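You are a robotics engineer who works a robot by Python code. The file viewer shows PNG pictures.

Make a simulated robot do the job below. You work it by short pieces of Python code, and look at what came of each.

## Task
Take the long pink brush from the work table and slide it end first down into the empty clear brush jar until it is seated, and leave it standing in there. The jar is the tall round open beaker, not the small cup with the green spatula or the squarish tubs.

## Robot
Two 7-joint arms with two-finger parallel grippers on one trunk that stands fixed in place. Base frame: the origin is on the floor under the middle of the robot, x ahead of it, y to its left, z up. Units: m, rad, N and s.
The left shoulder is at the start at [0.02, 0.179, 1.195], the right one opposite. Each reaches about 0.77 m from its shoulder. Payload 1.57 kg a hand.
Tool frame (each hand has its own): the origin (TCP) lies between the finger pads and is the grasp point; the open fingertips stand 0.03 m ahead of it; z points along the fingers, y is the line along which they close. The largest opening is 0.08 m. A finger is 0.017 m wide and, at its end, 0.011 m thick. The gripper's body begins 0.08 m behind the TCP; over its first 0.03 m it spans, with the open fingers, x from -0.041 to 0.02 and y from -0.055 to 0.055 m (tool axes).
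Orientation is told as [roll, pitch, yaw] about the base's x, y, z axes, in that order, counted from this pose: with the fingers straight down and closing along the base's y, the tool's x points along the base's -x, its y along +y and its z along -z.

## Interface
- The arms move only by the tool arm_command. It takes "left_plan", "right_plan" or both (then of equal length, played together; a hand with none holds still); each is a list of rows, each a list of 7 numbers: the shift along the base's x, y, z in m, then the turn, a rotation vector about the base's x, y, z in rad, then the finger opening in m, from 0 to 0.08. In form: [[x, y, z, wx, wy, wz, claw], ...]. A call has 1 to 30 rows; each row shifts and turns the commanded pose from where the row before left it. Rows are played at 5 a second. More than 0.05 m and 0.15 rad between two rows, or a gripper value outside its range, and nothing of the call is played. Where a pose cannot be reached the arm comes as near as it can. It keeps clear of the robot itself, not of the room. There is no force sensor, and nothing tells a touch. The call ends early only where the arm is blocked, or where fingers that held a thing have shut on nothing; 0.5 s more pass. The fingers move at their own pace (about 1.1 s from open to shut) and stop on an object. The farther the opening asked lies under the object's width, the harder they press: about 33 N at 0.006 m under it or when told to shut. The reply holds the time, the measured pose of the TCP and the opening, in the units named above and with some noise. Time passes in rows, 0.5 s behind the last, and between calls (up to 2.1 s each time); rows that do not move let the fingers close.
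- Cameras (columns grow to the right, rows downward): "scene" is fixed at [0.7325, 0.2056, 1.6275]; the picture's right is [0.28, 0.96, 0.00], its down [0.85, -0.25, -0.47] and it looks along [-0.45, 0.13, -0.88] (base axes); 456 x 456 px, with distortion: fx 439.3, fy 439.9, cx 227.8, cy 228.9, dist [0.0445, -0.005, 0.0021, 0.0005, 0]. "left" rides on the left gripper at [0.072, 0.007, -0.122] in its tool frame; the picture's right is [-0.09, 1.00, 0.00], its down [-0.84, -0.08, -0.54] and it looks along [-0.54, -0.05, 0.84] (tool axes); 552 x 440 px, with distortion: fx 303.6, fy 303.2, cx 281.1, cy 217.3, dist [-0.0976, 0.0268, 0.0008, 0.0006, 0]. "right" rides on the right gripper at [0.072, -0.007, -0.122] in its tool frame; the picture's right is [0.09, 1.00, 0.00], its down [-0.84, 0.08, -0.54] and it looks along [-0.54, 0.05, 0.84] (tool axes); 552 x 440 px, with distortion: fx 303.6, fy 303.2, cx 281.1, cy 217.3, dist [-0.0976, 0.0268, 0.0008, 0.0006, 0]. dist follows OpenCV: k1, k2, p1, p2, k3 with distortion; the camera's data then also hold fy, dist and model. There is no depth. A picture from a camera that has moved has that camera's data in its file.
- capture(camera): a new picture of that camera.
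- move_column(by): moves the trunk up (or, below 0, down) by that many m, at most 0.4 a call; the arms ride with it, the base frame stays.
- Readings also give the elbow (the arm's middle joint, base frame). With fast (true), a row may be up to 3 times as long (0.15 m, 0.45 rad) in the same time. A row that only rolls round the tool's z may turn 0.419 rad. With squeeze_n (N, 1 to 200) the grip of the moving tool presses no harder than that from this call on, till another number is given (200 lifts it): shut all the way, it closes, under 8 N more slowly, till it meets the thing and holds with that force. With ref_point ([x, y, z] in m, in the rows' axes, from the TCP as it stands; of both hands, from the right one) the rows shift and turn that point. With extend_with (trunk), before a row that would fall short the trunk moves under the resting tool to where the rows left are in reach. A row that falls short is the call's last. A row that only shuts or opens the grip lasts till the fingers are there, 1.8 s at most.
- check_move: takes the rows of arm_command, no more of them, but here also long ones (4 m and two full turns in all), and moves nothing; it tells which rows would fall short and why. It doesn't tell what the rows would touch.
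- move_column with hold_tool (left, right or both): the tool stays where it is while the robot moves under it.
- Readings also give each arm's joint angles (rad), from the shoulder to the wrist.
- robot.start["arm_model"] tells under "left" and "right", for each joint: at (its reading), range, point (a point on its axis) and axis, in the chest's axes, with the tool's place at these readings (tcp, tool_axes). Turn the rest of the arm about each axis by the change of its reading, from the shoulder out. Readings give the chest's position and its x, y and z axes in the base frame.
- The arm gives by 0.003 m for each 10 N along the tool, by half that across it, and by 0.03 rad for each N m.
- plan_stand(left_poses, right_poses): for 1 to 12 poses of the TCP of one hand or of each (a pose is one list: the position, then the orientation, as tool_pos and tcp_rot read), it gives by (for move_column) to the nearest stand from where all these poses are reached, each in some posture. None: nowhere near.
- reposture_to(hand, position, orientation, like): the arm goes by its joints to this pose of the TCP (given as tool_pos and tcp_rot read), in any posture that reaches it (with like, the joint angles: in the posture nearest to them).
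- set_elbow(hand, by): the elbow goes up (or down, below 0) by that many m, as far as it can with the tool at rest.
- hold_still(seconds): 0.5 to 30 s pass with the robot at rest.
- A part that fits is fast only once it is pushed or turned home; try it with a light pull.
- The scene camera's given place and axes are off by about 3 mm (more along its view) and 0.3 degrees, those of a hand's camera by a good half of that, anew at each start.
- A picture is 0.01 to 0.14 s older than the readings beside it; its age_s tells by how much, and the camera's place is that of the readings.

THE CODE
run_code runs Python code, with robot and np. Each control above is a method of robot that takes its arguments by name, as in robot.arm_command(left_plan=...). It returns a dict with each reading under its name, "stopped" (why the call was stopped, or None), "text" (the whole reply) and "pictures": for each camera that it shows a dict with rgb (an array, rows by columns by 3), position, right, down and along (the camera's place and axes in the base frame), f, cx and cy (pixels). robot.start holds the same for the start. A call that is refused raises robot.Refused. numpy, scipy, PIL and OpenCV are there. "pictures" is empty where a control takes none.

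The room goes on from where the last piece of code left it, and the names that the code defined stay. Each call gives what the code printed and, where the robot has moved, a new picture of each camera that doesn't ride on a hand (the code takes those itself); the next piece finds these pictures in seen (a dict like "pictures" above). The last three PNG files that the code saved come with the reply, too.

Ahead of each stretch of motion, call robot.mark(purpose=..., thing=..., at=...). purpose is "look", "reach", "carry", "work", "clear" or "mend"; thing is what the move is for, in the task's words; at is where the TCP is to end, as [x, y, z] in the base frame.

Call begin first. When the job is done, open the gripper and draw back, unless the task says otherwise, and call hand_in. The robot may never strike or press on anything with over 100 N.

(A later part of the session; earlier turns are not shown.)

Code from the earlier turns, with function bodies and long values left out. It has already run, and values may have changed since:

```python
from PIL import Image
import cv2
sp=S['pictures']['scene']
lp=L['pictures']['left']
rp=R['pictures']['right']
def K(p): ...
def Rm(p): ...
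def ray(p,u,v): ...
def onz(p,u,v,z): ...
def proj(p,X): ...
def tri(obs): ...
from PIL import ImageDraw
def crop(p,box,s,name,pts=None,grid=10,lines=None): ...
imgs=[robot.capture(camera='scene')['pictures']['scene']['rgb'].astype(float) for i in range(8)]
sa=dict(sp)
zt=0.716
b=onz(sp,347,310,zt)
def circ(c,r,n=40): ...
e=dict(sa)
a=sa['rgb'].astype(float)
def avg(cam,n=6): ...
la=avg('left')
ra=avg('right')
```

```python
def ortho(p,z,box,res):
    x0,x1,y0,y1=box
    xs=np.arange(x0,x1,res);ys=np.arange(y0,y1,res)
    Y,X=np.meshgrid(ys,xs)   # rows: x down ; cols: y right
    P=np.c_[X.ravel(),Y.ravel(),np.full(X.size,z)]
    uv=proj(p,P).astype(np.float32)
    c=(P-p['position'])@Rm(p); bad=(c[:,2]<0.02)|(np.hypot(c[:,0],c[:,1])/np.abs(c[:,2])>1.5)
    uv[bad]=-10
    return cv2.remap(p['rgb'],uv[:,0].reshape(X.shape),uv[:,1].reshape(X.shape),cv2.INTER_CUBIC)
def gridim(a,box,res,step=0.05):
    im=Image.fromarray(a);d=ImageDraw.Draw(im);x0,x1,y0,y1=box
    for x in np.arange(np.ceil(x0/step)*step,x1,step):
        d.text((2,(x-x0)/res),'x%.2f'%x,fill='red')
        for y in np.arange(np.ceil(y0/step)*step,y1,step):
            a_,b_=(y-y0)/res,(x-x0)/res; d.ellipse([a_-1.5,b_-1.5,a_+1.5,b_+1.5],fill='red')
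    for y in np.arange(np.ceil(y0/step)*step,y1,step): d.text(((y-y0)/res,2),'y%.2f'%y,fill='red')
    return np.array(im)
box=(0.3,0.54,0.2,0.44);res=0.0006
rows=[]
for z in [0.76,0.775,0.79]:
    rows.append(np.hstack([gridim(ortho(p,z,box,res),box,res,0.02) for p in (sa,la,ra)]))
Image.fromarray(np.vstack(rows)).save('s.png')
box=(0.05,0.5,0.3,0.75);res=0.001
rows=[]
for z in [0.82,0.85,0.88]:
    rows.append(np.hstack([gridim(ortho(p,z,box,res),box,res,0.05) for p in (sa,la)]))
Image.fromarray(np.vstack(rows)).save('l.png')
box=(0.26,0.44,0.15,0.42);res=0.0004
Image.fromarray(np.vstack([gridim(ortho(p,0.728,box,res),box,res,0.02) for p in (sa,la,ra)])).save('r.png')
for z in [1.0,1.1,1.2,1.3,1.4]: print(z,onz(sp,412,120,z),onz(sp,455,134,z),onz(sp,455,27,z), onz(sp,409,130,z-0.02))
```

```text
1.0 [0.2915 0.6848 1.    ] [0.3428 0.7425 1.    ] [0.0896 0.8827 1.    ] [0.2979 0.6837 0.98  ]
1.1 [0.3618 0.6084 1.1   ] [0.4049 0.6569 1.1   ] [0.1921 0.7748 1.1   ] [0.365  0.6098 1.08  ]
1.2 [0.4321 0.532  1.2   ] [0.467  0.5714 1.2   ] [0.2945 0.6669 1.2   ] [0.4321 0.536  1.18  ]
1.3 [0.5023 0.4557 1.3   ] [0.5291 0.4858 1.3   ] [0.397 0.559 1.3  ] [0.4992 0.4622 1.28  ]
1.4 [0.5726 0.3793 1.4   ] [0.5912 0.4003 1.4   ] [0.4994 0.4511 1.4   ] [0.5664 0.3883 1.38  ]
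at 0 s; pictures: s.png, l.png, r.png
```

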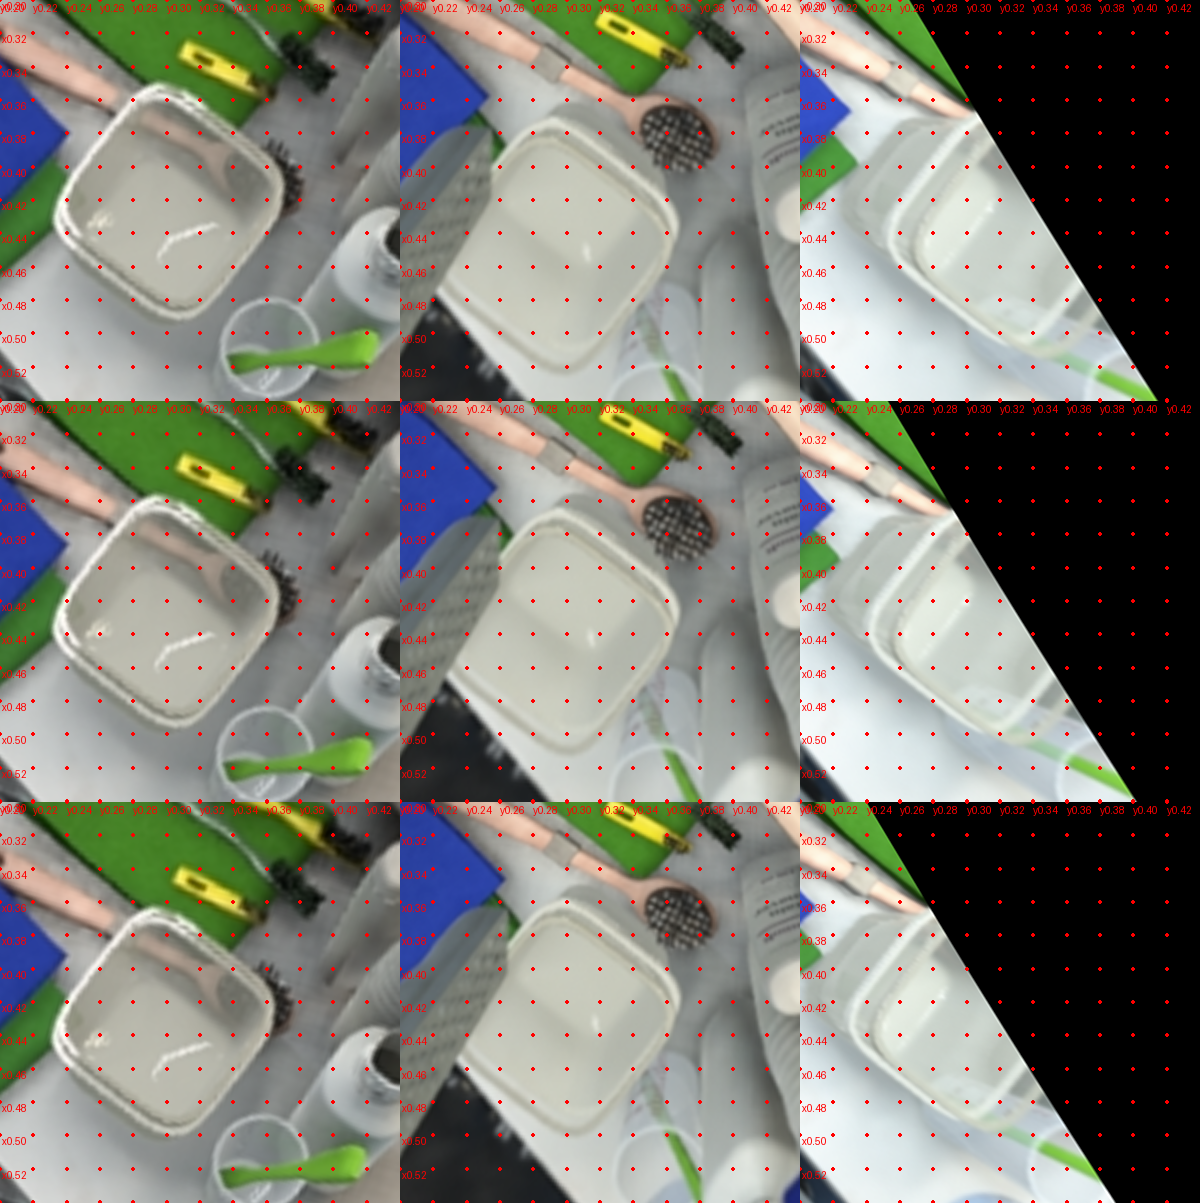

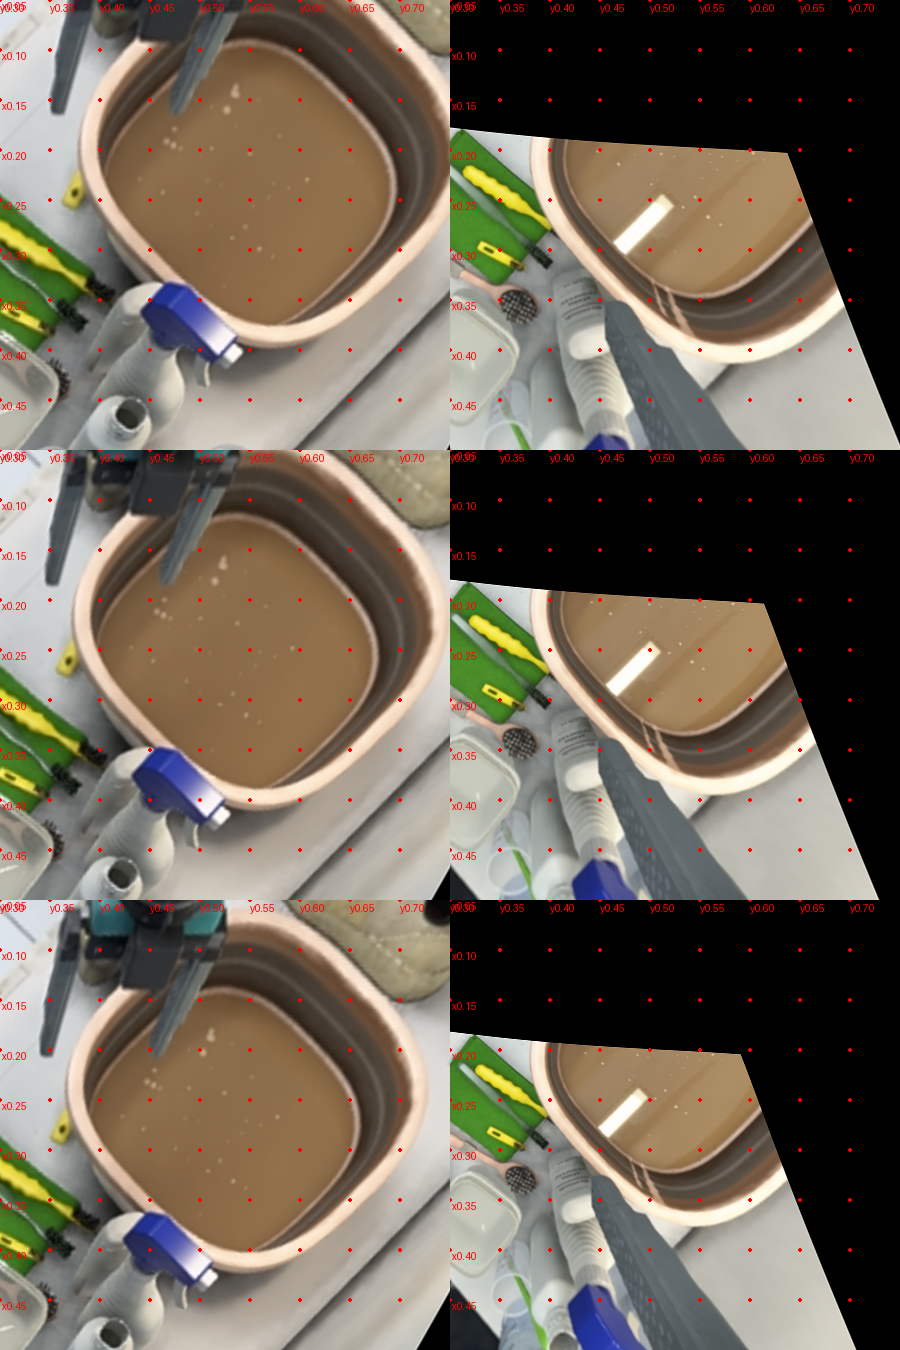

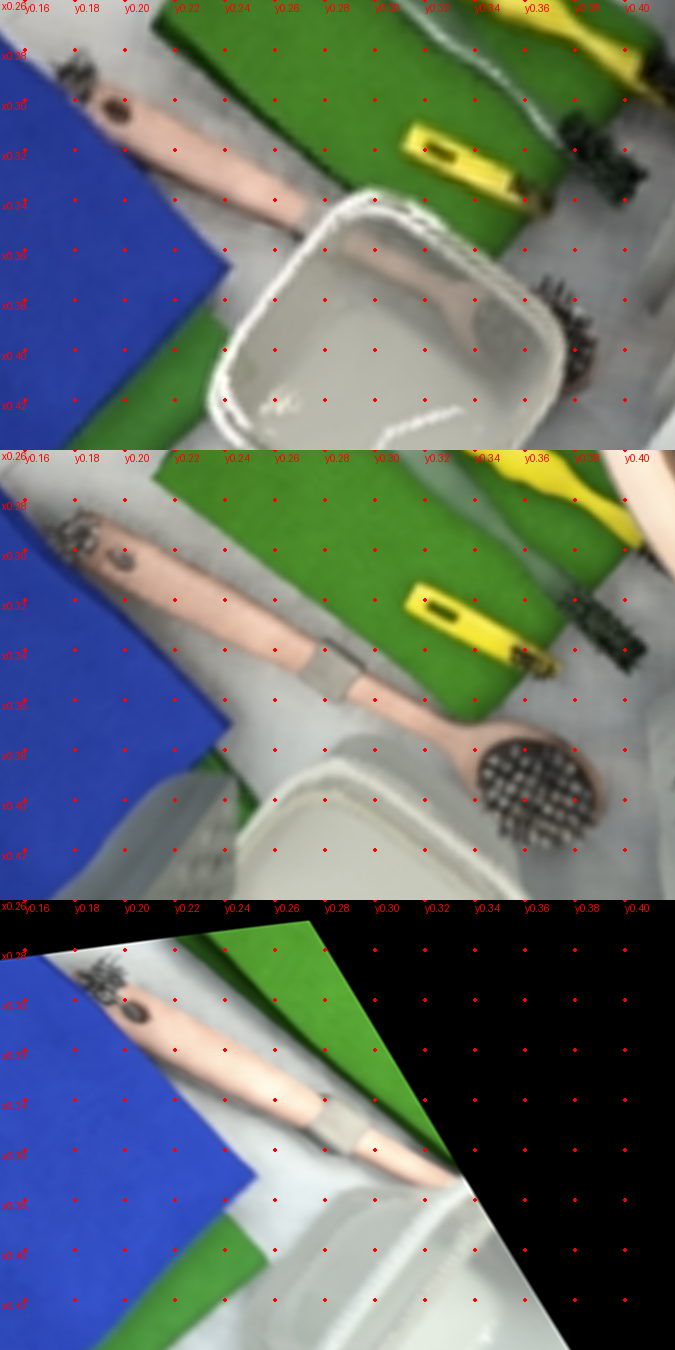

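```python
from scipy.spatial.transform import Rotation as Rot, Slerp
for s_,l_ in [((303,214.5),(367,283)),((299,226),(350,298)),((329,241),(391,319)),((293.5,215),(354,266))]:
    print('spray',tri([(sa,*s_),(la,*l_)]))
print('mark',tri([(sa,160.2,209.5),(la,134,16.5)]))
print('mark2',tri([(sa,161.5,228),(la,138.5,60.5)]))
print('far corner',tri([(sa,322.5,427),(ra,471,303)]))
print('stain top',tri([(sa,284,225),(la,340,192)]), onz(la,310,143,0.715), onz(la,338,133,0.715))
R0=np.diag([-1.,1,-1])
def Rtool(yaw,tilt,roll=0):  # tilt: fingers swing from down toward azimuth yaw
    return Rot.from_euler('z',yaw,degrees=True).as_matrix()@Rot.from_euler('y',-tilt,degrees=True).as_matrix()@Rot.from_euler('x',roll,degrees=True).as_matrix()@R0
def rpy(Rt): return Rot.from_matrix(Rt@R0.T).as_euler('xyz')
def Rread(r): return Rot.from_euler('xyz',r).as_matrix()@R0
def row(p0,Ra,p1,Rb,g): return list(np.array(p1)-p0)+list(Rot.from_matrix(Rb@Ra.T).as_rotvec())+[g]
st=robot.capture(camera='scene')
pR=np.array(st['right_tool_pos']);RR=Rread(st['right_tcp_rot']);pL=np.array(st['left_tool_pos']);RL=Rread(st['left_tcp_rot'])
Rg=Rtool(61.8,20); G=np.array([0.332,0.251,0.723]); pg=G-0.026*Rg[:,2]; pre=pg-0.08*Rg[:,2]
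Rh=Rtool(61.8,88); ph=np.array([0.35,0.19,0.90])-0.026*Rh[:,2]
print(Rg,pg,pre)
print(robot.check_move(right_plan=[row(pR,RR,pre,Rg,.03),row(pre,Rg,pg,Rg,.03),row(pg,Rg,pre,Rg,.03),row(pre,Rg,ph,Rh,.03)])['text'])
Rl1=Rtool(61.8,8);pl1=np.array([0.37,0.23,1.03])
for yaw,tilt in [(60,30),(70,30),(80,30),(80,35)]:
    Rl2=Rtool(yaw,tilt);pl3=np.array([0.528,0.528,0.937])-0.012*Rl2[:,2];pl2=pl3+[0,0,0.13]
    print(yaw,tilt,robot.check_move(left_plan=[row(pL,RL,pl1,Rl1,.07),row(pl1,Rl1,pl2,Rl2,.07),row(pl2,Rl2,pl3,Rl2,.07)])['text'])
```

```text
spray (array([0.4052, 0.4365, 0.9628]), [array([ 0.3, -0.1]), array([-0.6, -0.1])])
spray (array([0.424 , 0.4225, 0.9615]), [array([ 0.4, -0.1]), array([-0.8, -0.1])])
spray (array([0.463 , 0.4639, 0.9578]), [array([ 1.2, -0.6]), array([-2.3, -0.4])])
spray (array([0.3953, 0.4258, 0.9503]), [array([ 1. , -0.4]), array([-2.2, -0.3])])
mark (array([0.1747, 0.1979, 0.7129]), [array([0.3, 0.1]), array([-0.6, -0.3])])
mark2 (array([0.2258, 0.1898, 0.7157]), [array([-0., -0.]), array([0.1, 0.1])])
far corner (array([0.7228, 0.3935, 0.7179]), [array([ 0.2, -0.5]), array([-0.5,  0.1])])
stain top (array([0.3682, 0.4277, 0.8631]), [array([ 0.8, -0.2]), array([-1.5, -0.2])]) [0.3633 0.4095 0.715 ] [0.3516 0.4511 0.715 ]
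Traceback (most recent call last):
  File "code7", line 16, in <module>
    pR=np.array(st['right_tool_pos']);RR=Rread(st['right_tcp_rot']);pL=np.array(st['left_tool_pos']);RL=Rread(st['left_tcp_rot'])
                ~~^^^^^^^^^^^^^^^^^^
KeyError: 'right_tool_pos'
at 0 s; pictures: none, as the robot has not moved
```

```python
st=robot.start
pR=np.array(st['right_tool_pos']);RR=Rread(st['right_tcp_rot']);pL=np.array(st['left_tool_pos']);RL=Rread(st['left_tcp_rot'])
Rg=Rtool(61.8,20); G=np.array([0.332,0.251,0.723]); pg=G-0.026*Rg[:,2]; pre=pg-0.08*Rg[:,2]
Rh=Rtool(61.8,88); ph=np.array([0.35,0.19,0.90])-0.026*Rh[:,2]
print(Rg,pg,pre)
print(robot.check_move(right_plan=[row(pR,RR,pre,Rg,.03),row(pre,Rg,pg,Rg,.03),row(pg,Rg,pre,Rg,.03),row(pre,Rg,ph,Rh,.03)])['text'])
Rl1=Rtool(61.8,8);pl1=np.array([0.37,0.23,1.03])
for yaw,tilt in [(60,30),(70,30),(80,30),(80,35)]:
    Rl2=Rtool(yaw,tilt);pl3=np.array([0.528,0.528,0.937])-0.012*Rl2[:,2];pl2=pl3+[0,0,0.13]
    print(yaw,tilt,robot.check_move(left_plan=[row(pL,RL,pl1,Rl1,.07),row(pl1,Rl1,pl2,Rl2,.07),row(pl2,Rl2,pl3,Rl2,.07)]))
```

```text
[[-0.4441 -0.8813  0.1616]
 [-0.8282  0.4726  0.3014]
 [-0.342   0.     -0.9397]] [0.3278 0.2432 0.7474] [0.3149 0.219  0.8226]
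every row is in reach
60 30 {'stopped': None, 'text': 'every row is in reach', 'every row is in reach': '', 'pictures': {}}
70 30 {'stopped': None, 'text': 'every row is in reach', 'every row is in reach': '', 'pictures': {}}
80 30 {'stopped': None, 'text': 'every row is in reach', 'every row is in reach': '', 'pictures': {}}
80 35 {'stopped': None, 'text': 'every row is in reach', 'every row is in reach': '', 'pictures': {}}
at 0 s; pictures: scene
```

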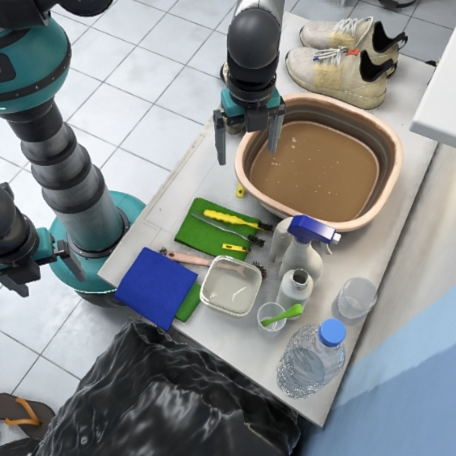

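```python
from scipy.interpolate import CubicSpline, PchipInterpolator
from scipy.spatial.transform import RotationSpline
cmd={'left':[np.array([0.2845,0.3741,1.0285]),R0.copy(),0.08],'right':[np.array([0.4014,0.0062,0.9654]),R0.copy(),0.08]}
def samples(hand,wps,n,ts=None,ease=True):
    P=[cmd[hand][0]]+[np.array(w[0],float) for w in wps]; Rs=[cmd[hand][1]]+[w[1] for w in wps]; g=[cmd[hand][2]]+[w[2] for w in wps]
    if ts is None:
        d=[max(np.linalg.norm(P[i+1]-P[i]),0.25*Rot.from_matrix(Rs[i+1]@Rs[i].T).magnitude(),1e-4) for i in range(len(wps))]
        ts=np.r_[0,np.cumsum(d)]/sum(d)
    u=np.arange(1,n+1)/n
    if ease: u=0.35*u+0.65*(3*u**2-2*u**3)
    u=np.clip(u,0,1)
    rv=np.array([Rot.from_matrix(r@Rs[0].T).as_rotvec() for r in Rs])
    Ps=PchipInterpolator(ts,np.array(P))(u); rs=PchipInterpolator(ts,rv)(u); gs=np.interp(u,ts,g)
    return [(Ps[i],Rot.from_rotvec(rs[i]).as_matrix()@Rs[0],float(gs[i])) for i in range(n)]
def rows_of(hand,S):
    p,Rr,_=cmd[hand];out=[]
    for q,Rq,g in S: out.append([float(x) for x in row(p,Rr,q,Rq,g)]);p,Rr=q,Rq
    return out
def go(left=None,right=None,**kw):
    global last
    a={}
    if left is not None:a['left_plan']=rows_of('left',left)
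    if right is not None:a['right_plan']=rows_of('right',right)
    last=robot.arm_command(**a,**kw)
    if left is not None:cmd['left']=list(left[-1])
    if right is not None:cmd['right']=list(right[-1])
    print(last['text']); print('stopped',last['stopped'])
    for h in('left','right'):
        print(h,'err',np.array(last[h+'_tool_pos'])-cmd[h][0],Rot.from_matrix(Rread(last[h+'_tcp_rot'])@cmd[h][1].T).as_rotvec())
    return last
robot.mark(purpose='reach',thing='long pink brush',at=[float(x) for x in pg])
S=samples('right',[(pre-0.05*Rg[:,2]+[0.006,-0.012,0],Rtool(55,18),0.04),(pre,Rg,0.034)],13)
go(right=S)
r1=avg('right');l1=avg('left')
crop(r1,(0,0,552,440),2,'r.png',grid=50);crop(r1,(180,0,380,220),6,'s.png');crop(l1,(0,0,552,440),2,'l.png',grid=50)
```

```text
time: 3.1
left_tool_pos: [0.2848, 0.3738, 1.0289]
left_tcp_rot: [-0.001, -0.001, 0.0]
left_opening: 0.0797
left_joint angles: [0.349, 1.749, -0.311, 2.087, 1.738, -1.525, 0.454]
left_elbow: [0.0311, 0.4682, 1.2455]
right_tool_pos: [0.315, 0.219, 0.823]
right_tcp_rot: [0.002, -0.347, 1.077]
right_opening: 0.034
right_joint angles: [1.136, -0.145, -1.742, 1.435, -2.19, 1.133, -2.51]
right_elbow: [0.2779, -0.1105, 1.0726]
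right joints allow a turn about the tool's z of: [2.443, -0.698]
trunk travel left (down, up): [-0.248, 0.322]
chest position: [-0.0009, 0.0001, 1.1963]
chest axes: [[1.0, 0.0, 0.0], [0.0, 1.0, 0.0001], [0.0, -0.0001, 1.0]]
stopped None
left err [ 0.0003 -0.0003  0.0004] [-0.001 -0.001 -0.   ]
right err [ 0.0001 -0.      0.0004] [-0.0009  0.0026 -0.0009]
at 3 s; pictures: scene, r.png, s.png, l.png
```

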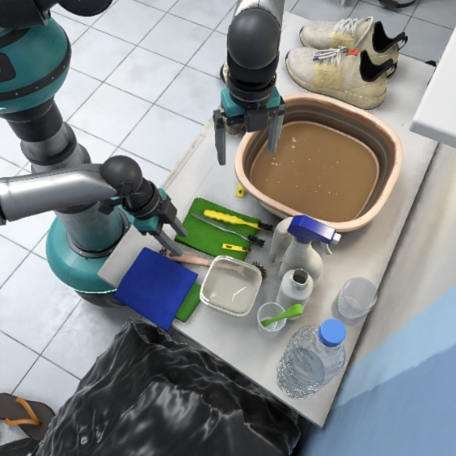

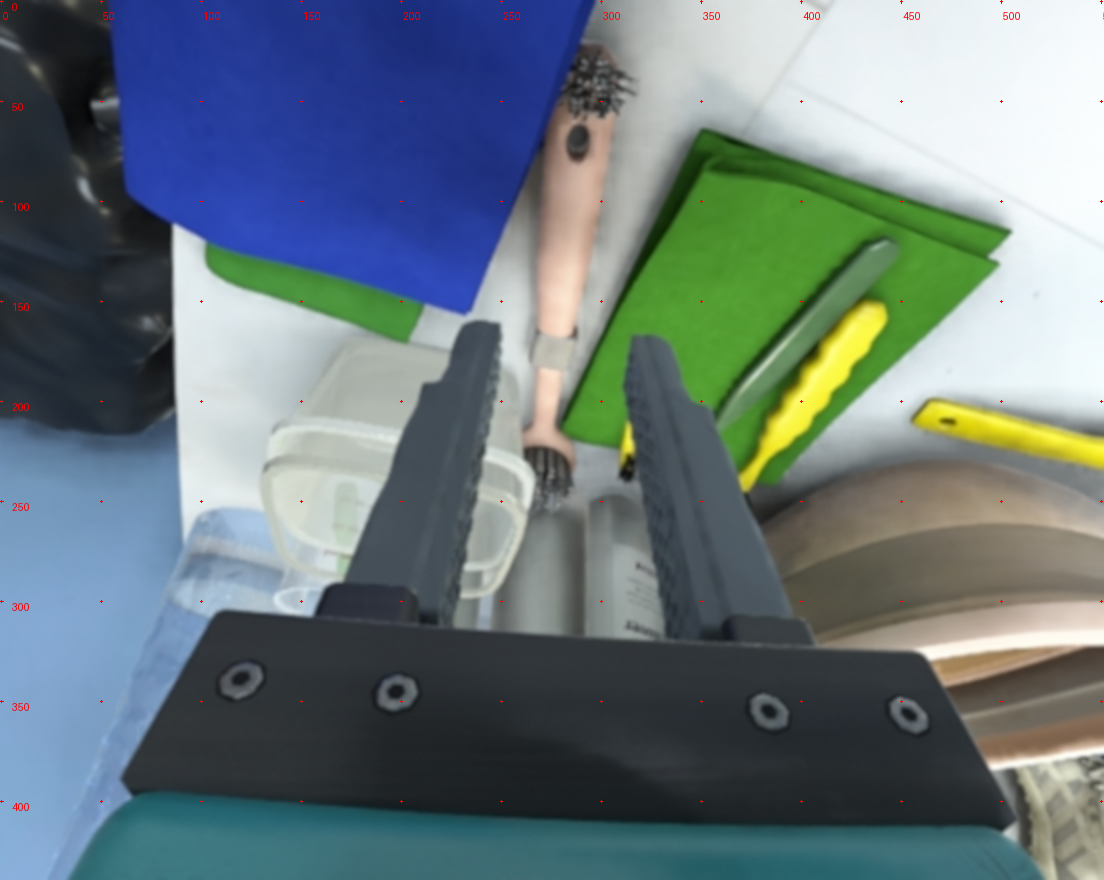

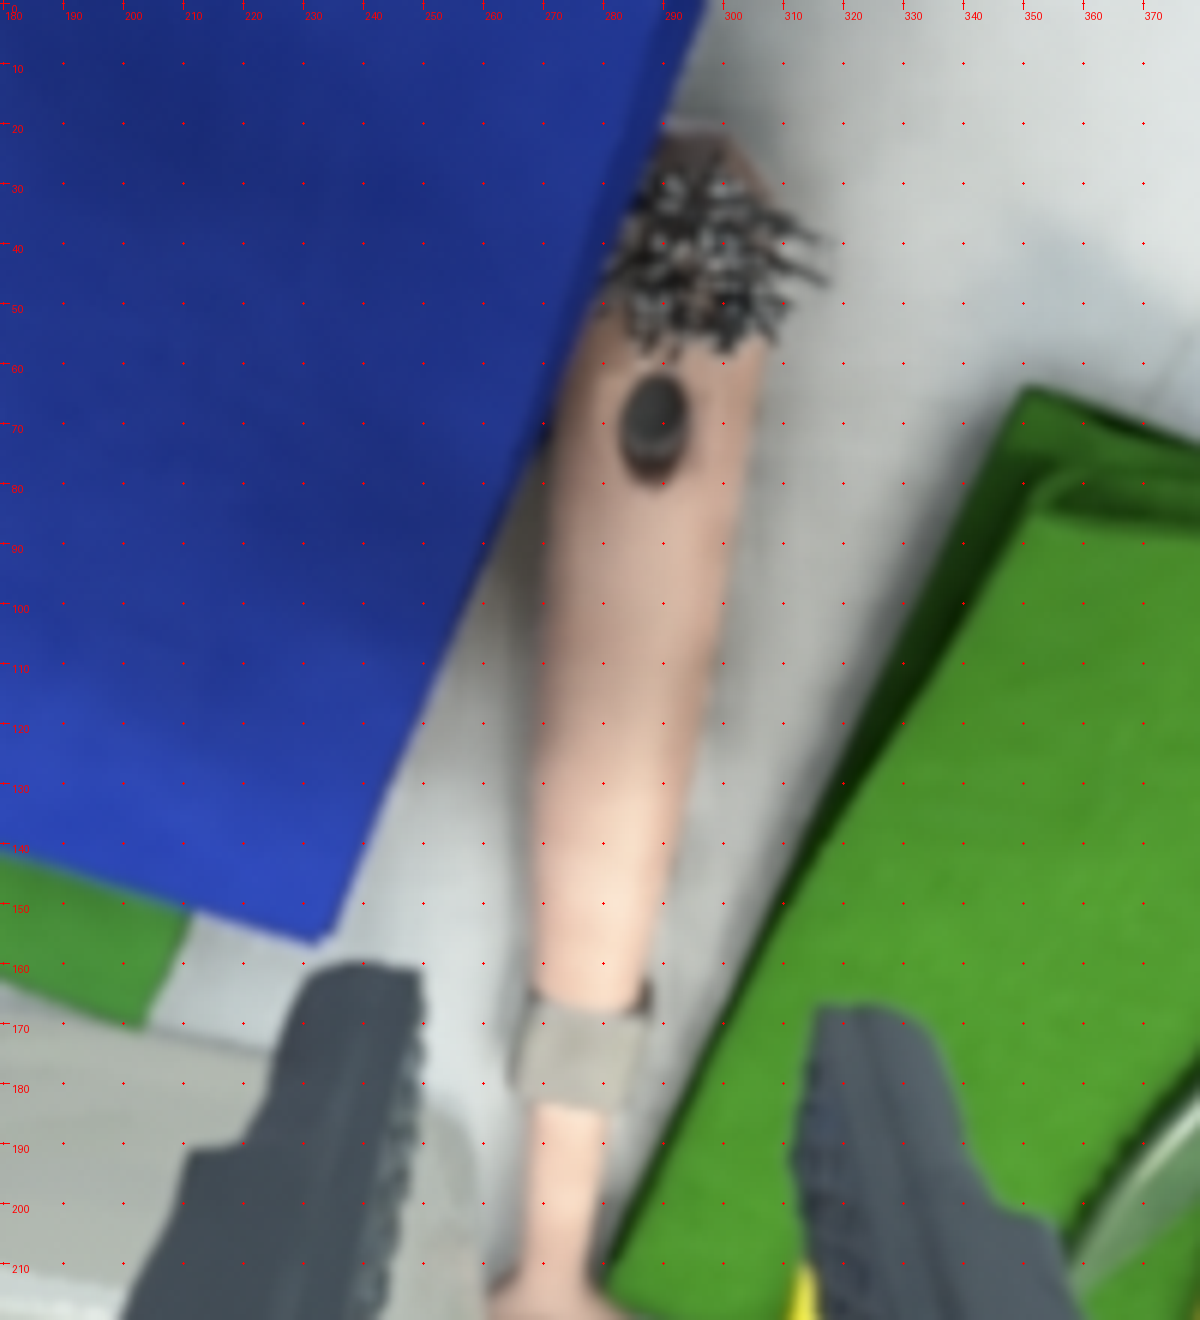

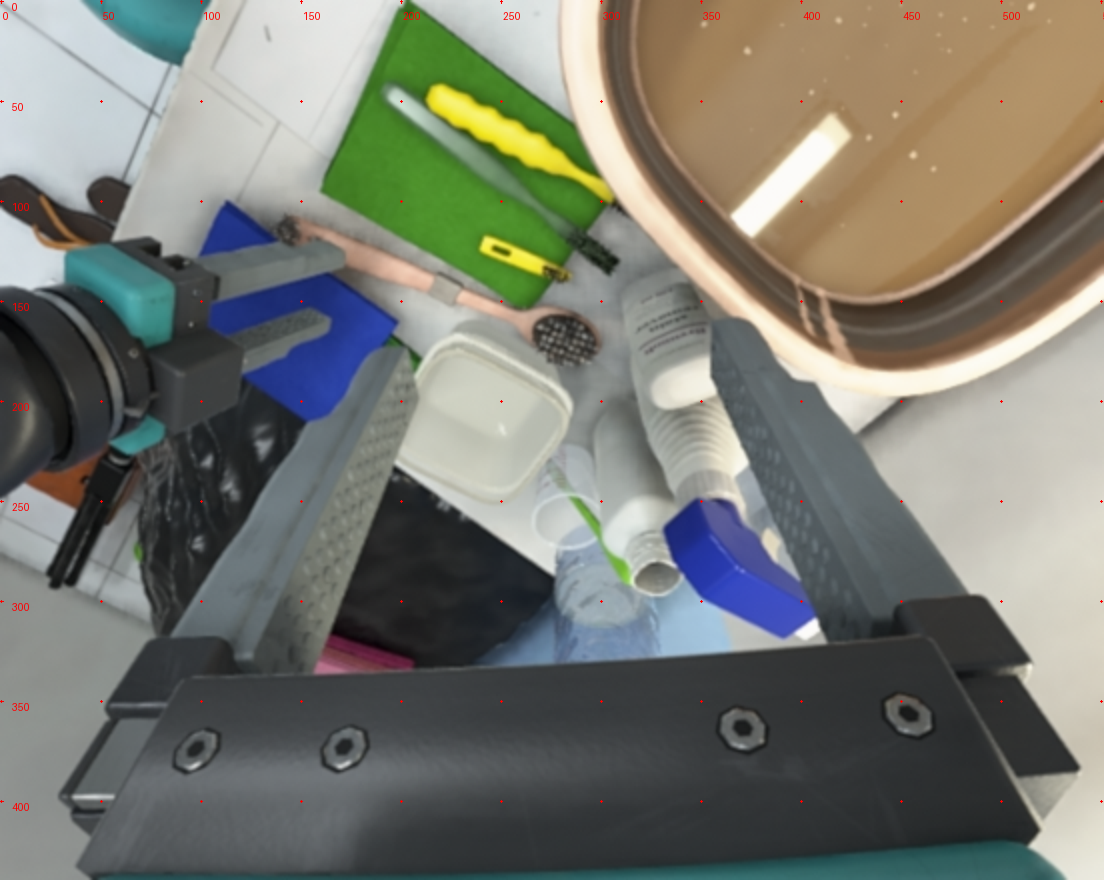

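```python
from scipy.optimize import least_squares
obs={
'hole':[('s',sa,171,254.3),('l',la,157.5,120),('r',ra,474,30.3),('r',r1,288.5,71)],
'band1':[('s',sa,208.5,262.5),('l',la,215.5,141.5),('r',ra,518.5,80),('r',r1,277.7,167)],
'band2':[('l',la,229.3,147.3),('r',ra,527.5,90.5),('r',r1,274.7,183.6)],
'bluec':[('s',sa,197.7,274),('l',la,198.7,160.7),('r',ra,490.7,99),('r',r1,233,157.5)],
'mark2':[('s',sa,161.5,228),('l',la,138.5,60.5),('r',r1,393,42)],
'ytool':[('s',sa,240,191.3),('r',r1,474,210.5)],
'farc':[('s',sa,322.5,427),('r',ra,471,303)],
'mark':[('s',sa,160.2,209.5),('l',la,134,16.5)],
'greenc':[('s',sa,173.8,239.5),('l',la,159.5,95),('r',r1,350,63.5)],
'mouth':[('s',sa,300,276),('l',la,327.5,289)],
'sp1':[('s',sa,303,214.5),('l',la,367,283)],
'cup':[('s',sa,271,316),('l',la,284,260.5)],
}
def corr(p,d):
    q=dict(p);Rc=Rm(p);Rn=Rc@Rot.from_rotvec(d[3:]).as_matrix()
    q['position']=np.array(p['position'])+Rc@d[:3];q['right'],q['down'],q['along']=Rn.T;return q
known=[]  # (cam,pic,X,u,v)
pr=np.array(last['right_tool_pos']);Rr=Rread(last['right_tcp_rot'])
print('fingertips predicted',proj(r1,[pr+Rr@[0.0085,s*0.017,0.03] for s in(-1,1)]),proj(r1,[pr+Rr@[0.004,s*0.017,0.03] for s in(-1,1)]))
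def BA():
    global D,PT
    names=list(obs);X0=[tri([o[1:] for o in obs[n]])[0] for n in names]
    idx={'s':0,'l':1,'r':2};sig=np.array([[.003,.003,.005,.005,.005,.005],[.0018]*3+[.003]*3,[.0018]*3+[.003]*3])
    def f(x):
        d=x[:18].reshape(3,6);X=x[18:].reshape(-1,3);r=list((d/sig).ravel())
        for n,P in zip(names,X):
            for c,p,u,v in obs[n]: r+=list((proj(corr(p,d[idx[c]]),P)[0]-[u,v])/0.7)
        return r
    s=least_squares(f,np.r_[np.zeros(18),np.ravel(X0)],x_scale=0.001)
    D={c:s.x[:18].reshape(3,6)[i] for c,i in idx.items()};PT=dict(zip(names,s.x[18:].reshape(-1,3)))
    print(D)
    for n in names: print(n,PT[n],[np.round(proj(corr(p,D[c]),PT[n])[0]-[u,v],1) for c,p,u,v in obs[n]])
BA()
box=(0.27,0.43,0.15,0.41);res=0.00025
a=gridim(ortho(corr(r1,D['r']),0.724,box,res),box,res,0.02)
im=Image.fromarray(a);d=ImageDraw.Draw(im)
av=np.array([np.cos(np.radians(61.8)),np.sin(np.radians(61.8)),0]);pv=np.array([av[1],-av[0],0])
for s in(-1,1):
    Q=[G+av*i+pv*s*j for i,j in[(-.009,.015),(.009,.015),(.009,.026),(-.009,.026),(-.009,.015)]]
    d.line([((q[1]-box[2])/res,(q[0]-box[0])/res) for q in Q],fill='magenta')
d.line([((q[1]-box[2])/res,(q[0]-box[0])/res) for q in (G-0.1*av,G+.17*av)],fill='cyan')
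im.save('s.png')
print('fingertips corrected',proj(corr(r1,D['r']),[pr+Rr@[0.006,s*0.017,0.03] for s in(-1,1)]))
```

```text
fingertips predicted [[251.5603 159.7999]
 [314.5116 165.2106]] [[251.2061 167.5353]
 [313.2956 172.7961]]
{'s': array([0.0008, 0.001 , 0.0031, 0.0021, 0.0098, 0.0033]), 'l': array([ 0.0046,  0.0012,  0.0051, -0.0023,  0.0067, -0.0011]), 'r': array([ 0.0025,  0.0036, -0.004 , -0.0028, -0.0021, -0.0021])}
hole [0.3061 0.2069 0.7289] [array([-0.2,  0.3]), array([-0.5, -1.7]), array([-0.7, -0.1]), array([-0.4,  0.8])]
band1 [0.3471 0.282  0.7282] [array([-0.3, -0.3]), array([ 0.4, -0.6]), array([-0.1, -0.3]), array([-0.6,  0.3])]
band2 [0.3574 0.2995 0.7284] [array([-0.2, -0.6]), array([0.1, 0.4]), array([-0.1,  0. ])]
bluec [0.3718 0.2524 0.7362] [array([0.2, 0.4]), array([-0.5,  0.4]), array([-0.1,  0.3]), array([ 0.6, -0.1])]
mark2 [0.24   0.2078 0.7377] [array([ 2.8, -0.5]), array([2.3, 7.7]), array([ 3.4, -1.8])]
ytool [0.1856 0.4056 0.7291] [array([-0.2, -1.4]), array([-0.5, -0.2])]
farc [0.725  0.3984 0.7219] [array([-0.3,  0.4]), array([ 0.4, -0.2])]
mark [0.1822 0.2101 0.722 ] [array([0.5, 0.2]), array([-0.2, -0.1])]
greenc [0.2696 0.2183 0.7253] [array([-1.5,  0.4]), array([-1. , -5.4]), array([-2.4,  1.3])]
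mouth [0.4884 0.4182 0.8897] [array([-0.4,  0.1]), array([0.3, 0. ])]
sp1 [0.4074 0.4426 0.9623] [array([-0.7,  0.3]), array([0.3, 0. ])]
cup [0.519  0.3636 0.7966] [array([ 0.5, -0.1]), array([-0.4, -0.1])]
fingertips corrected [[248.3043 157.9371]
 [309.2945 163.2612]]
at 3 s; pictures: s.png
```

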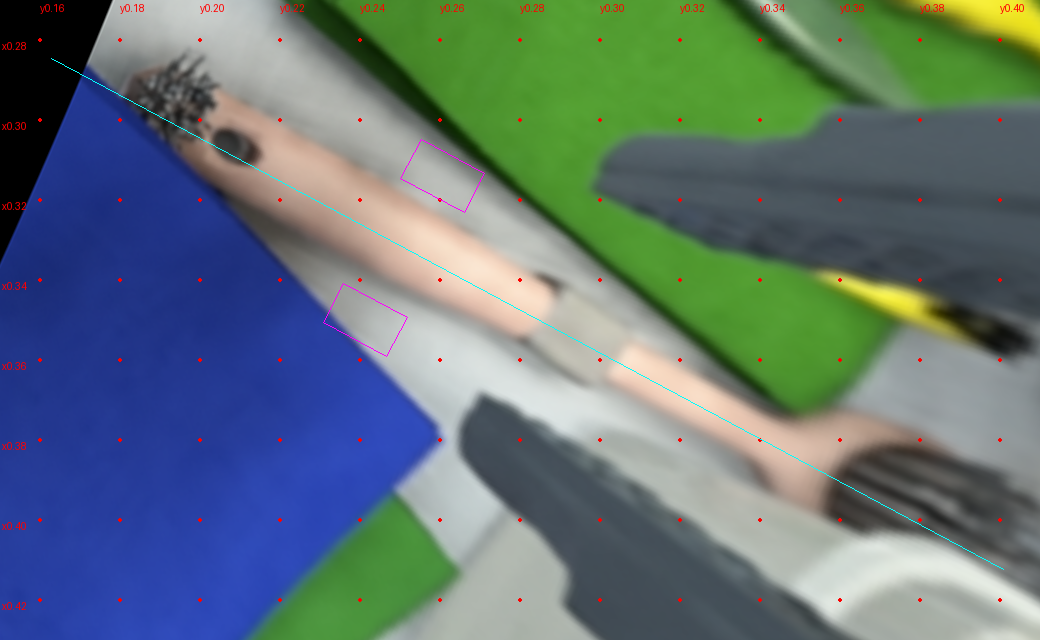

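```python
obs['mark2']=obs['mark2'][:2];obs['greenc']=obs['greenc'][:2]
BA()
print('fingertips corrected',proj(corr(r1,D['r']),[pr+Rr@[0.007,s*0.017,0.03] for s in(-1,1)]))
print('tips seen by left',proj(corr(l1,D['l']),[pr+Rr@[0.0,s*0.022,0.03] for s in(-1,1)]))
rc=corr(r1,D['r'])
print('junction',onz(rc,393,42,0.715),proj(corr(la,D['l']),onz(rc,393,42,0.715)),proj(corr(sa,D['s']),onz(rc,393,42,0.715)))
ims=[]
for z in (0.723,0.735):
    box=(0.28,0.39,0.16,0.33);res=0.0002
    im=Image.fromarray(gridim(ortho(rc,z,box,res),box,res,0.02));d=ImageDraw.Draw(im)
    for s in(-1,1):
        Q=[G+av*i+pv*s*j for i,j in[(-.009,.014),(.009,.014),(.009,.025),(-.009,.025),(-.009,.014)]]
        d.line([((q[1]-box[2])/res,(q[0]-box[0])/res) for q in Q],fill='magenta')
    d.line([((q[1]-box[2])/res,(q[0]-box[0])/res) for q in (G-0.1*av,G+.17*av)],fill='cyan');ims.append(np.array(im))
Image.fromarray(np.vstack(ims)).save('s.png')
box=(0.14,0.30,0.1,0.36);res=0.0004
def enh(a): return np.clip((a.astype(float)-np.median(a))*3+140,0,255).astype(np.uint8)
Image.fromarray(np.vstack([gridim(enh(ortho(p,0.715,box,res)),box,res,0.02) for p in (corr(sa,D['s']),corr(la,D['l']),rc)])).save('r.png')
```

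```text
{'s': array([ 0.0007, -0.0006,  0.0026,  0.0011,  0.0031,  0.0021]), 'l': array([ 0.0011,  0.0014,  0.0004, -0.0018,  0.0012, -0.0005]), 'r': array([ 0.0007,  0.    , -0.0002, -0.0009, -0.0001, -0.0004])}
hole [0.3052 0.2016 0.7337] [array([ 0.3, -0.2]), array([0.1, 0.2]), array([0.2, 0. ]), array([-0. , -0.2])]
band1 [0.3453 0.2758 0.73  ] [array([-0.3, -0.4]), array([ 0.4, -0. ]), array([-0.3, -0.4]), array([-0.2,  0.2])]
band2 [0.3555 0.2933 0.7297] [array([-0.2, -0.3]), array([-0.2,  0.3]), array([0.2, 0.2])]
bluec [0.3693 0.2466 0.7383] [array([ 0.2, -0.1]), array([-0.1,  0.4]), array([0. , 0.1]), array([ 0.2, -0.2])]
mark2 [0.228  0.194  0.7224] [array([-0.3, -0.1]), array([0.1, 0. ])]
ytool [0.1889 0.3974 0.7298] [array([0.1, 0.5]), array([0.2, 0.1])]
farc [0.7222 0.395  0.7186] [array([-0.1,  0.1]), array([ 0.1, -0.1])]
mark [0.1781 0.2026 0.7202] [array([0.2, 0.1]), array([-0.1, -0. ])]
greenc [0.2722 0.2148 0.7357] [array([-0.1, -0. ]), array([0.1, 0. ])]
mouth [0.4868 0.413  0.8923] [array([-0.2,  0.1]), array([0.2, 0. ])]
sp1 [0.4059 0.4381 0.9648] [array([-0.1,  0. ]), array([0.1, 0. ])]
cup [0.5172 0.3578 0.7991] [array([ 0.4, -0. ]), array([-0.3, -0.1])]
fingertips corrected [[250.2992 162.1079]
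 [312.9008 167.4757]]
tips seen by left [[160.7348 158.5463]
 [168.0864 126.6432]]
junction [0.241  0.2165 0.715 ] [[159.6449  68.0469]] [[172.2896 231.7175]]
at 3 s; pictures: s.png, r.png
```

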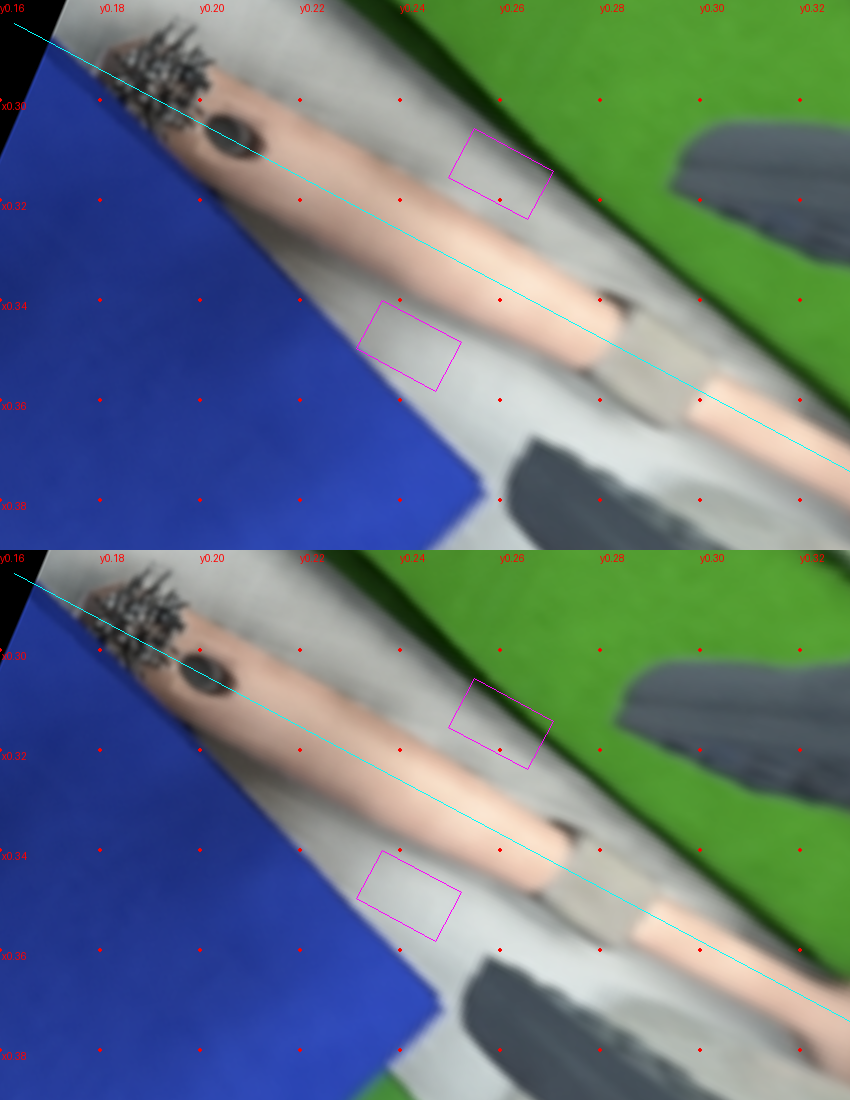

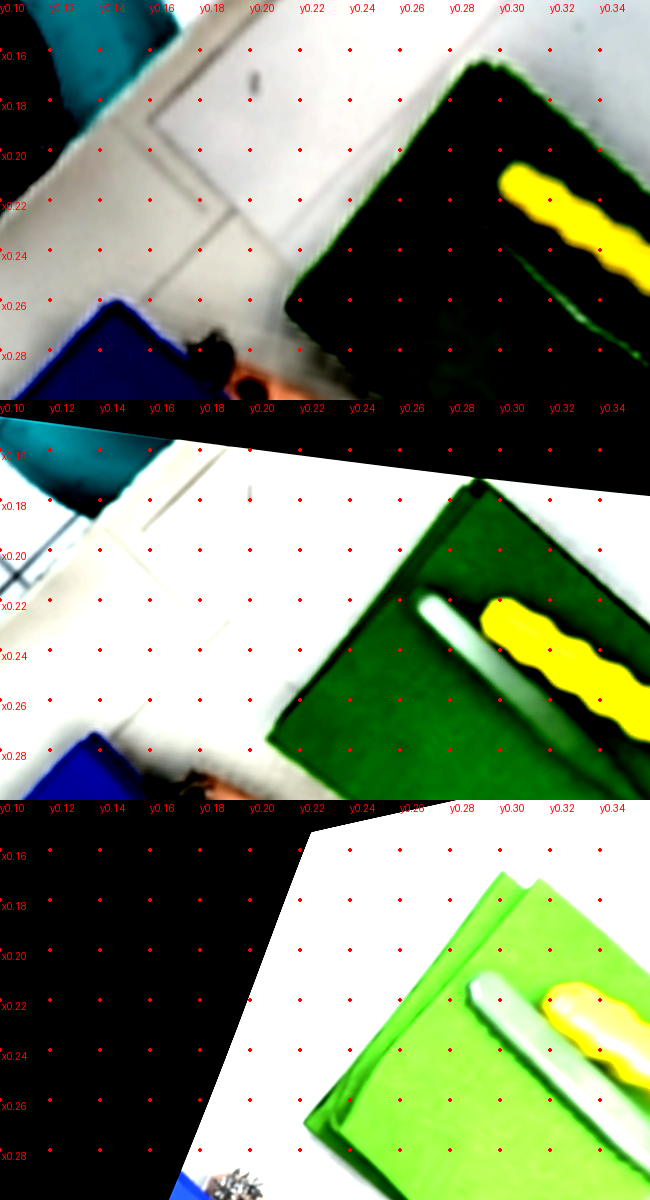

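```python
sc=corr(sa,D['s']);lc=corr(la,D['l']);r0c=corr(ra,D['r'])
def hp(a):
    g=a.astype(np.float32).mean(2);return cv2.GaussianBlur(g,(0,0),2)-cv2.GaussianBlur(g,(0,0),10)
for box,pair in [((0.195,0.245,0.17,0.205),(sc,lc)),((0.168,0.19,0.19,0.215),(sc,lc)),((0.225,0.248,0.208,0.222),(rc,lc)),((0.315,0.335,0.312,0.345),(sc,lc))]:
    out=[]
    zs=np.arange(0.708,0.742,0.001)
    for z in zs:
        A,B=[hp(ortho(p,z,box,0.0005)) for p in pair];out.append(np.corrcoef(A.ravel(),B.ravel())[0,1])
    print(box,zs[np.argmax(out)],max(out))
def enh2(p,lo,k):
    e=dict(p);e['rgb']=np.clip((p['rgb'].astype(float)-lo)*k,0,255).astype(np.uint8);return e
crop(enh2(la,160,3.5),(90,0,210,110),8,'l.png')
crop(enh2(r1,170,3.2),(330,0,552,150),5,'r.png')
# table edge as seen by r1, start right picture and scene
for z in (0.716,0.72,0.724):
    t=np.array([-0.718,0.696,0])
    print(z,[round(float(onz(p,u,v,z)@t),4) for p,u,v in [(rc,85.5,115),(rc,87,200),(rc,91,270),(r0c,401,161),(r0c,440,235),(r0c,471,303),(r0c,318,0),(sc,240,371),(sc,322.5,427)]])
```

```text
(0.195, 0.245, 0.17, 0.205) 0.722 0.8951106262000558
(0.168, 0.19, 0.19, 0.215) 0.721 0.8898029431987596
(0.225, 0.248, 0.208, 0.222) 0.724 0.8559239816572459
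(0.315, 0.335, 0.312, 0.345) 0.737 0.9234997666643362
0.716 [-0.2128, -0.2253, -0.2437, -0.212, -0.2237, -0.2439, -0.1878, -0.2266, -0.2429]
0.72 [-0.2107, -0.2229, -0.241, -0.2123, -0.2238, -0.2438, -0.1883, -0.2272, -0.2435]
0.724 [-0.2087, -0.2206, -0.2383, -0.2125, -0.224, -0.2437, -0.1888, -0.2279, -0.2441]
at 3 s; pictures: l.png, r.png
```

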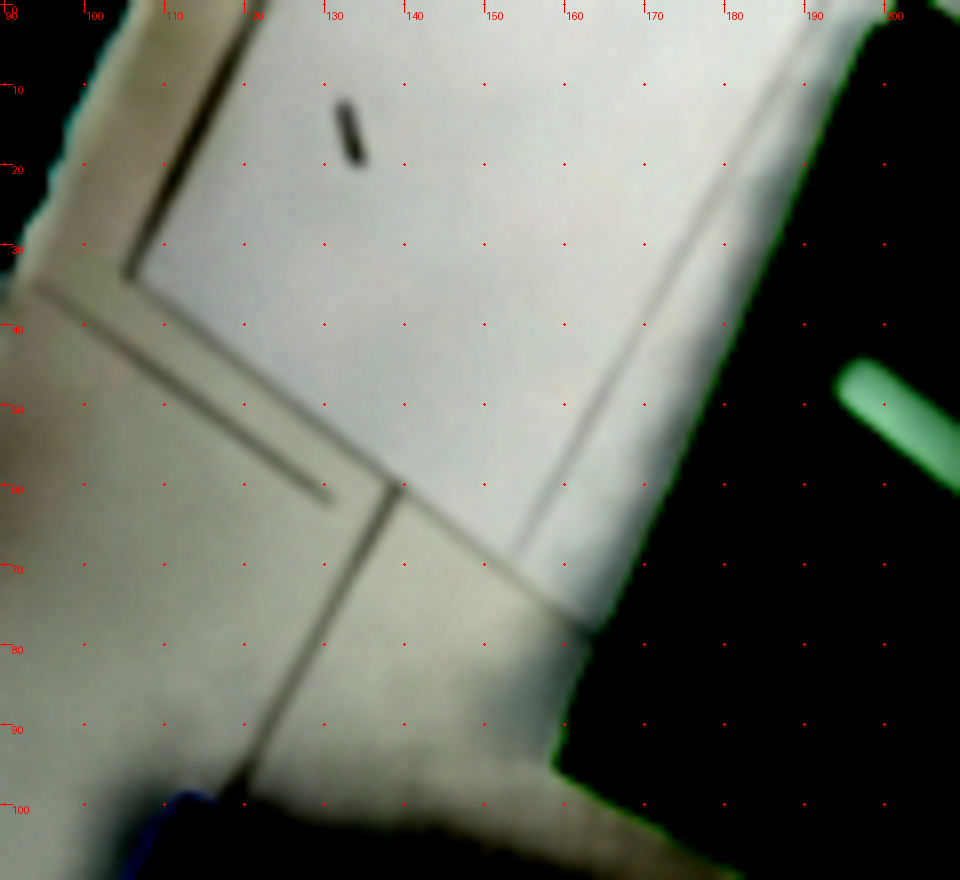

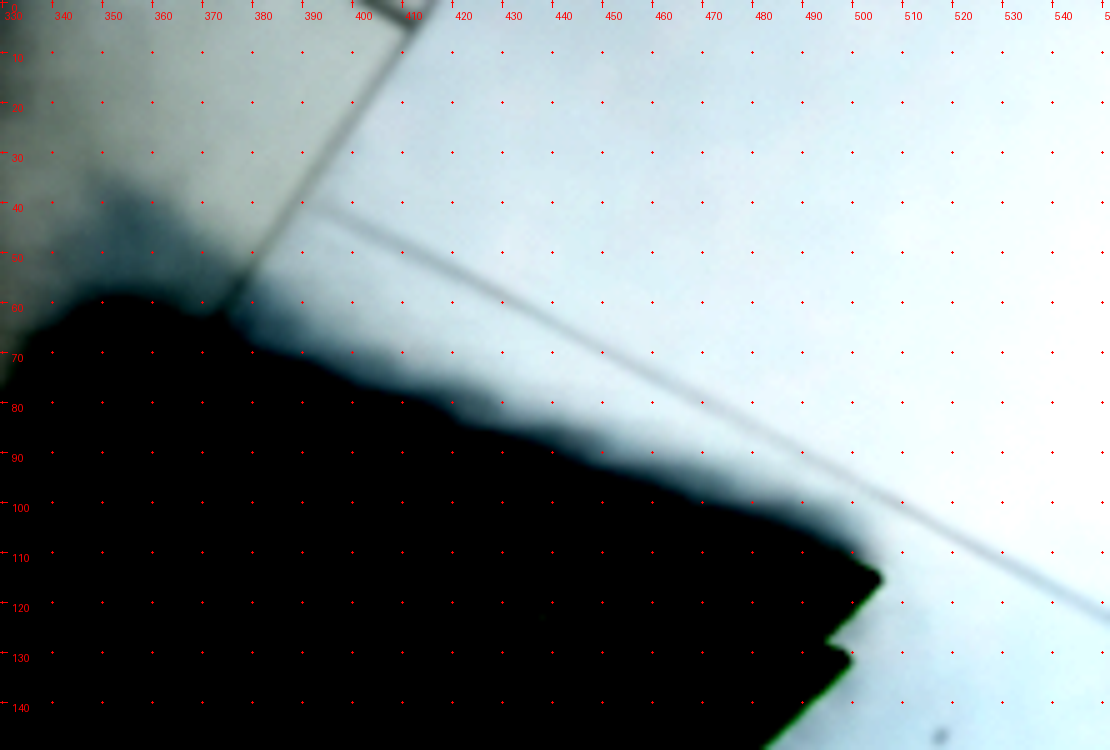

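```python
obs['mark2']=[('s',sa,161.5,228),('l',la,139.3,60.2),('r',r1,412.5,5.5)]
obs['junc']=[('l',la,152.8,70.3),('r',r1,390,39.7)]
obs['mark']=[('s',sa,160.2,209.5),('l',la,133.4,16.2)]
BA()
sc=corr(sa,D['s']);lc=corr(la,D['l']);rc=corr(r1,D['r'])
print('fingertips corrected',proj(rc,[pr+Rr@[0.0085,s*0.017,0.03] for s in(-1,1)]))
for nm,u,v,z in [('hl',268.5,140,0.727),('hr',292.5,140,0.727),('blue',240,140,0.738),('blue',245,127,0.738),('green',313,146,0.733),('green',307,155,0.733),('green',318,133,0.725)]:
    q=onz(rc,u,v,z)-G;print(nm,round(q@av,4),round(q@pv,4))
for n in('hole','band1','band2'): q=PT[n]-G;print(n,q@av,q@pv)
```

```text
{'s': array([ 0.0006, -0.0003,  0.0027,  0.0015,  0.0042,  0.0026]), 'l': array([ 0.0017,  0.0014,  0.0011, -0.0022,  0.0021, -0.0006]), 'r': array([ 0.0009,  0.0006, -0.0007, -0.0012, -0.0003, -0.0006])}
hole [0.3053 0.2024 0.733 ] [array([ 0.2, -0.1]), array([-0. , -0.1]), array([ 0.1, -0. ]), array([-0.1, -0. ])]
band1 [0.3456 0.2768 0.7298] [array([-0.3, -0.3]), array([ 0.4, -0.2]), array([-0.3, -0.3]), array([-0.3,  0.3])]
band2 [0.3558 0.2943 0.7295] [array([-0.2, -0.5]), array([-0.2,  0.4]), array([0.1, 0.2])]
bluec [0.3697 0.2475 0.738 ] [array([0.2, 0. ]), array([-0.2,  0.3]), array([0. , 0.1]), array([ 0.2, -0.1])]
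mark2 [0.2287 0.1965 0.7233] [array([ 0.3, -0.3]), array([0.1, 0.3]), array([ 0. , -0.1])]
ytool [0.1883 0.3989 0.7296] [array([0. , 0.3]), array([0.1, 0. ])]
farc [0.7225 0.3955 0.7192] [array([-0.1,  0.2]), array([ 0.2, -0.1])]
mark [0.1785 0.2035 0.7212] [array([0.1, 0. ]), array([-0., -0.])]
greenc [0.2727 0.216  0.7361] [array([-0.1, -0. ]), array([0.1, 0. ])]
mouth [0.487  0.4138 0.8921] [array([-0.3,  0.1]), array([0.2, 0. ])]
sp1 [0.4061 0.4388 0.9645] [array([-0.2,  0.1]), array([0.1, 0. ])]
cup [0.5175 0.3587 0.7989] [array([ 0.4, -0. ]), array([-0.3, -0.1])]
junc [0.2432 0.2109 0.7233] [array([0.2, 0.4]), array([ 0.2, -0.1])]
fingertips corrected [[250.0987 158.5694]
 [312.7789 163.9872]]
hl 0.0039 0.0088
hr 0.0019 -0.0096
blue -0.0027 0.0293
blue -0.0145 0.0256
green 0.0011 -0.0251
green 0.0104 -0.022
green -0.0053 -0.0282
hole -0.055461973977003164 -0.0005276726851243009
band1 0.029147251110838948 -0.00018798742164921823
band2 0.04937943606812893 0.0005507840135482595
at 3 s; pictures: none, as the robot has not moved
```

```python
Rg=Rtool(61.4,14)
tip=np.array([0.332,0.251,0.7230])-0.003*av+0.0003*pv
pg=tip-0.03*Rg[:,2]
S=samples('right',[(pg-0.035*Rg[:,2],Rg,0.026),(pg,Rg,0.026)],9)
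c=robot.check_move(right_plan=rows_of('right',S));print(c['text'],pg)
if 'every row' in c['text']:
    robot.mark(purpose='reach',thing='long pink brush',at=[float(x) for x in pg])
    go(right=S)
    r2=avg('right');l2=avg('left')
    crop(r2,(140,20,420,300),4,'r.png',grid=20);crop(l2,(100,60,320,220),6,'l.png')
```

```text
every row is in reach [0.3274 0.2418 0.7521]
time: 5.7
left_tool_pos: [0.2848, 0.3738, 1.0289]
left_tcp_rot: [-0.001, -0.001, 0.0]
left_opening: 0.0797
left_joint angles: [0.349, 1.749, -0.307, 2.087, 1.74, -1.529, 0.454]
left_elbow: [0.0297, 0.4665, 1.2452]
right_tool_pos: [0.3269, 0.2407, 0.7522]
right_tcp_rot: [-0.001, -0.249, 1.069]
right_opening: 0.025
right_joint angles: [1.063, -0.382, -1.895, 0.918, -1.998, 0.974, -2.723]
right_elbow: [0.2456, -0.0453, 1.0579]
right joints allow a turn about the tool's z of: [0.0, -0.175]
trunk travel left (down, up): [-0.248, 0.322]
chest position: [-0.0003, 0.0011, 1.1952]
chest axes: [[1.0, 0.0, 0.0], [0.0, 1.0, 0.0], [0.0, 0.0, 1.0]]
stopped None
left err [ 0.0003 -0.0003  0.0004] [-0.001 -0.001 -0.   ]
right err [-0.0005 -0.0011  0.0001] [ 0.0036 -0.0031 -0.0029]
at 6 s; pictures: scene, r.png, l.png
```

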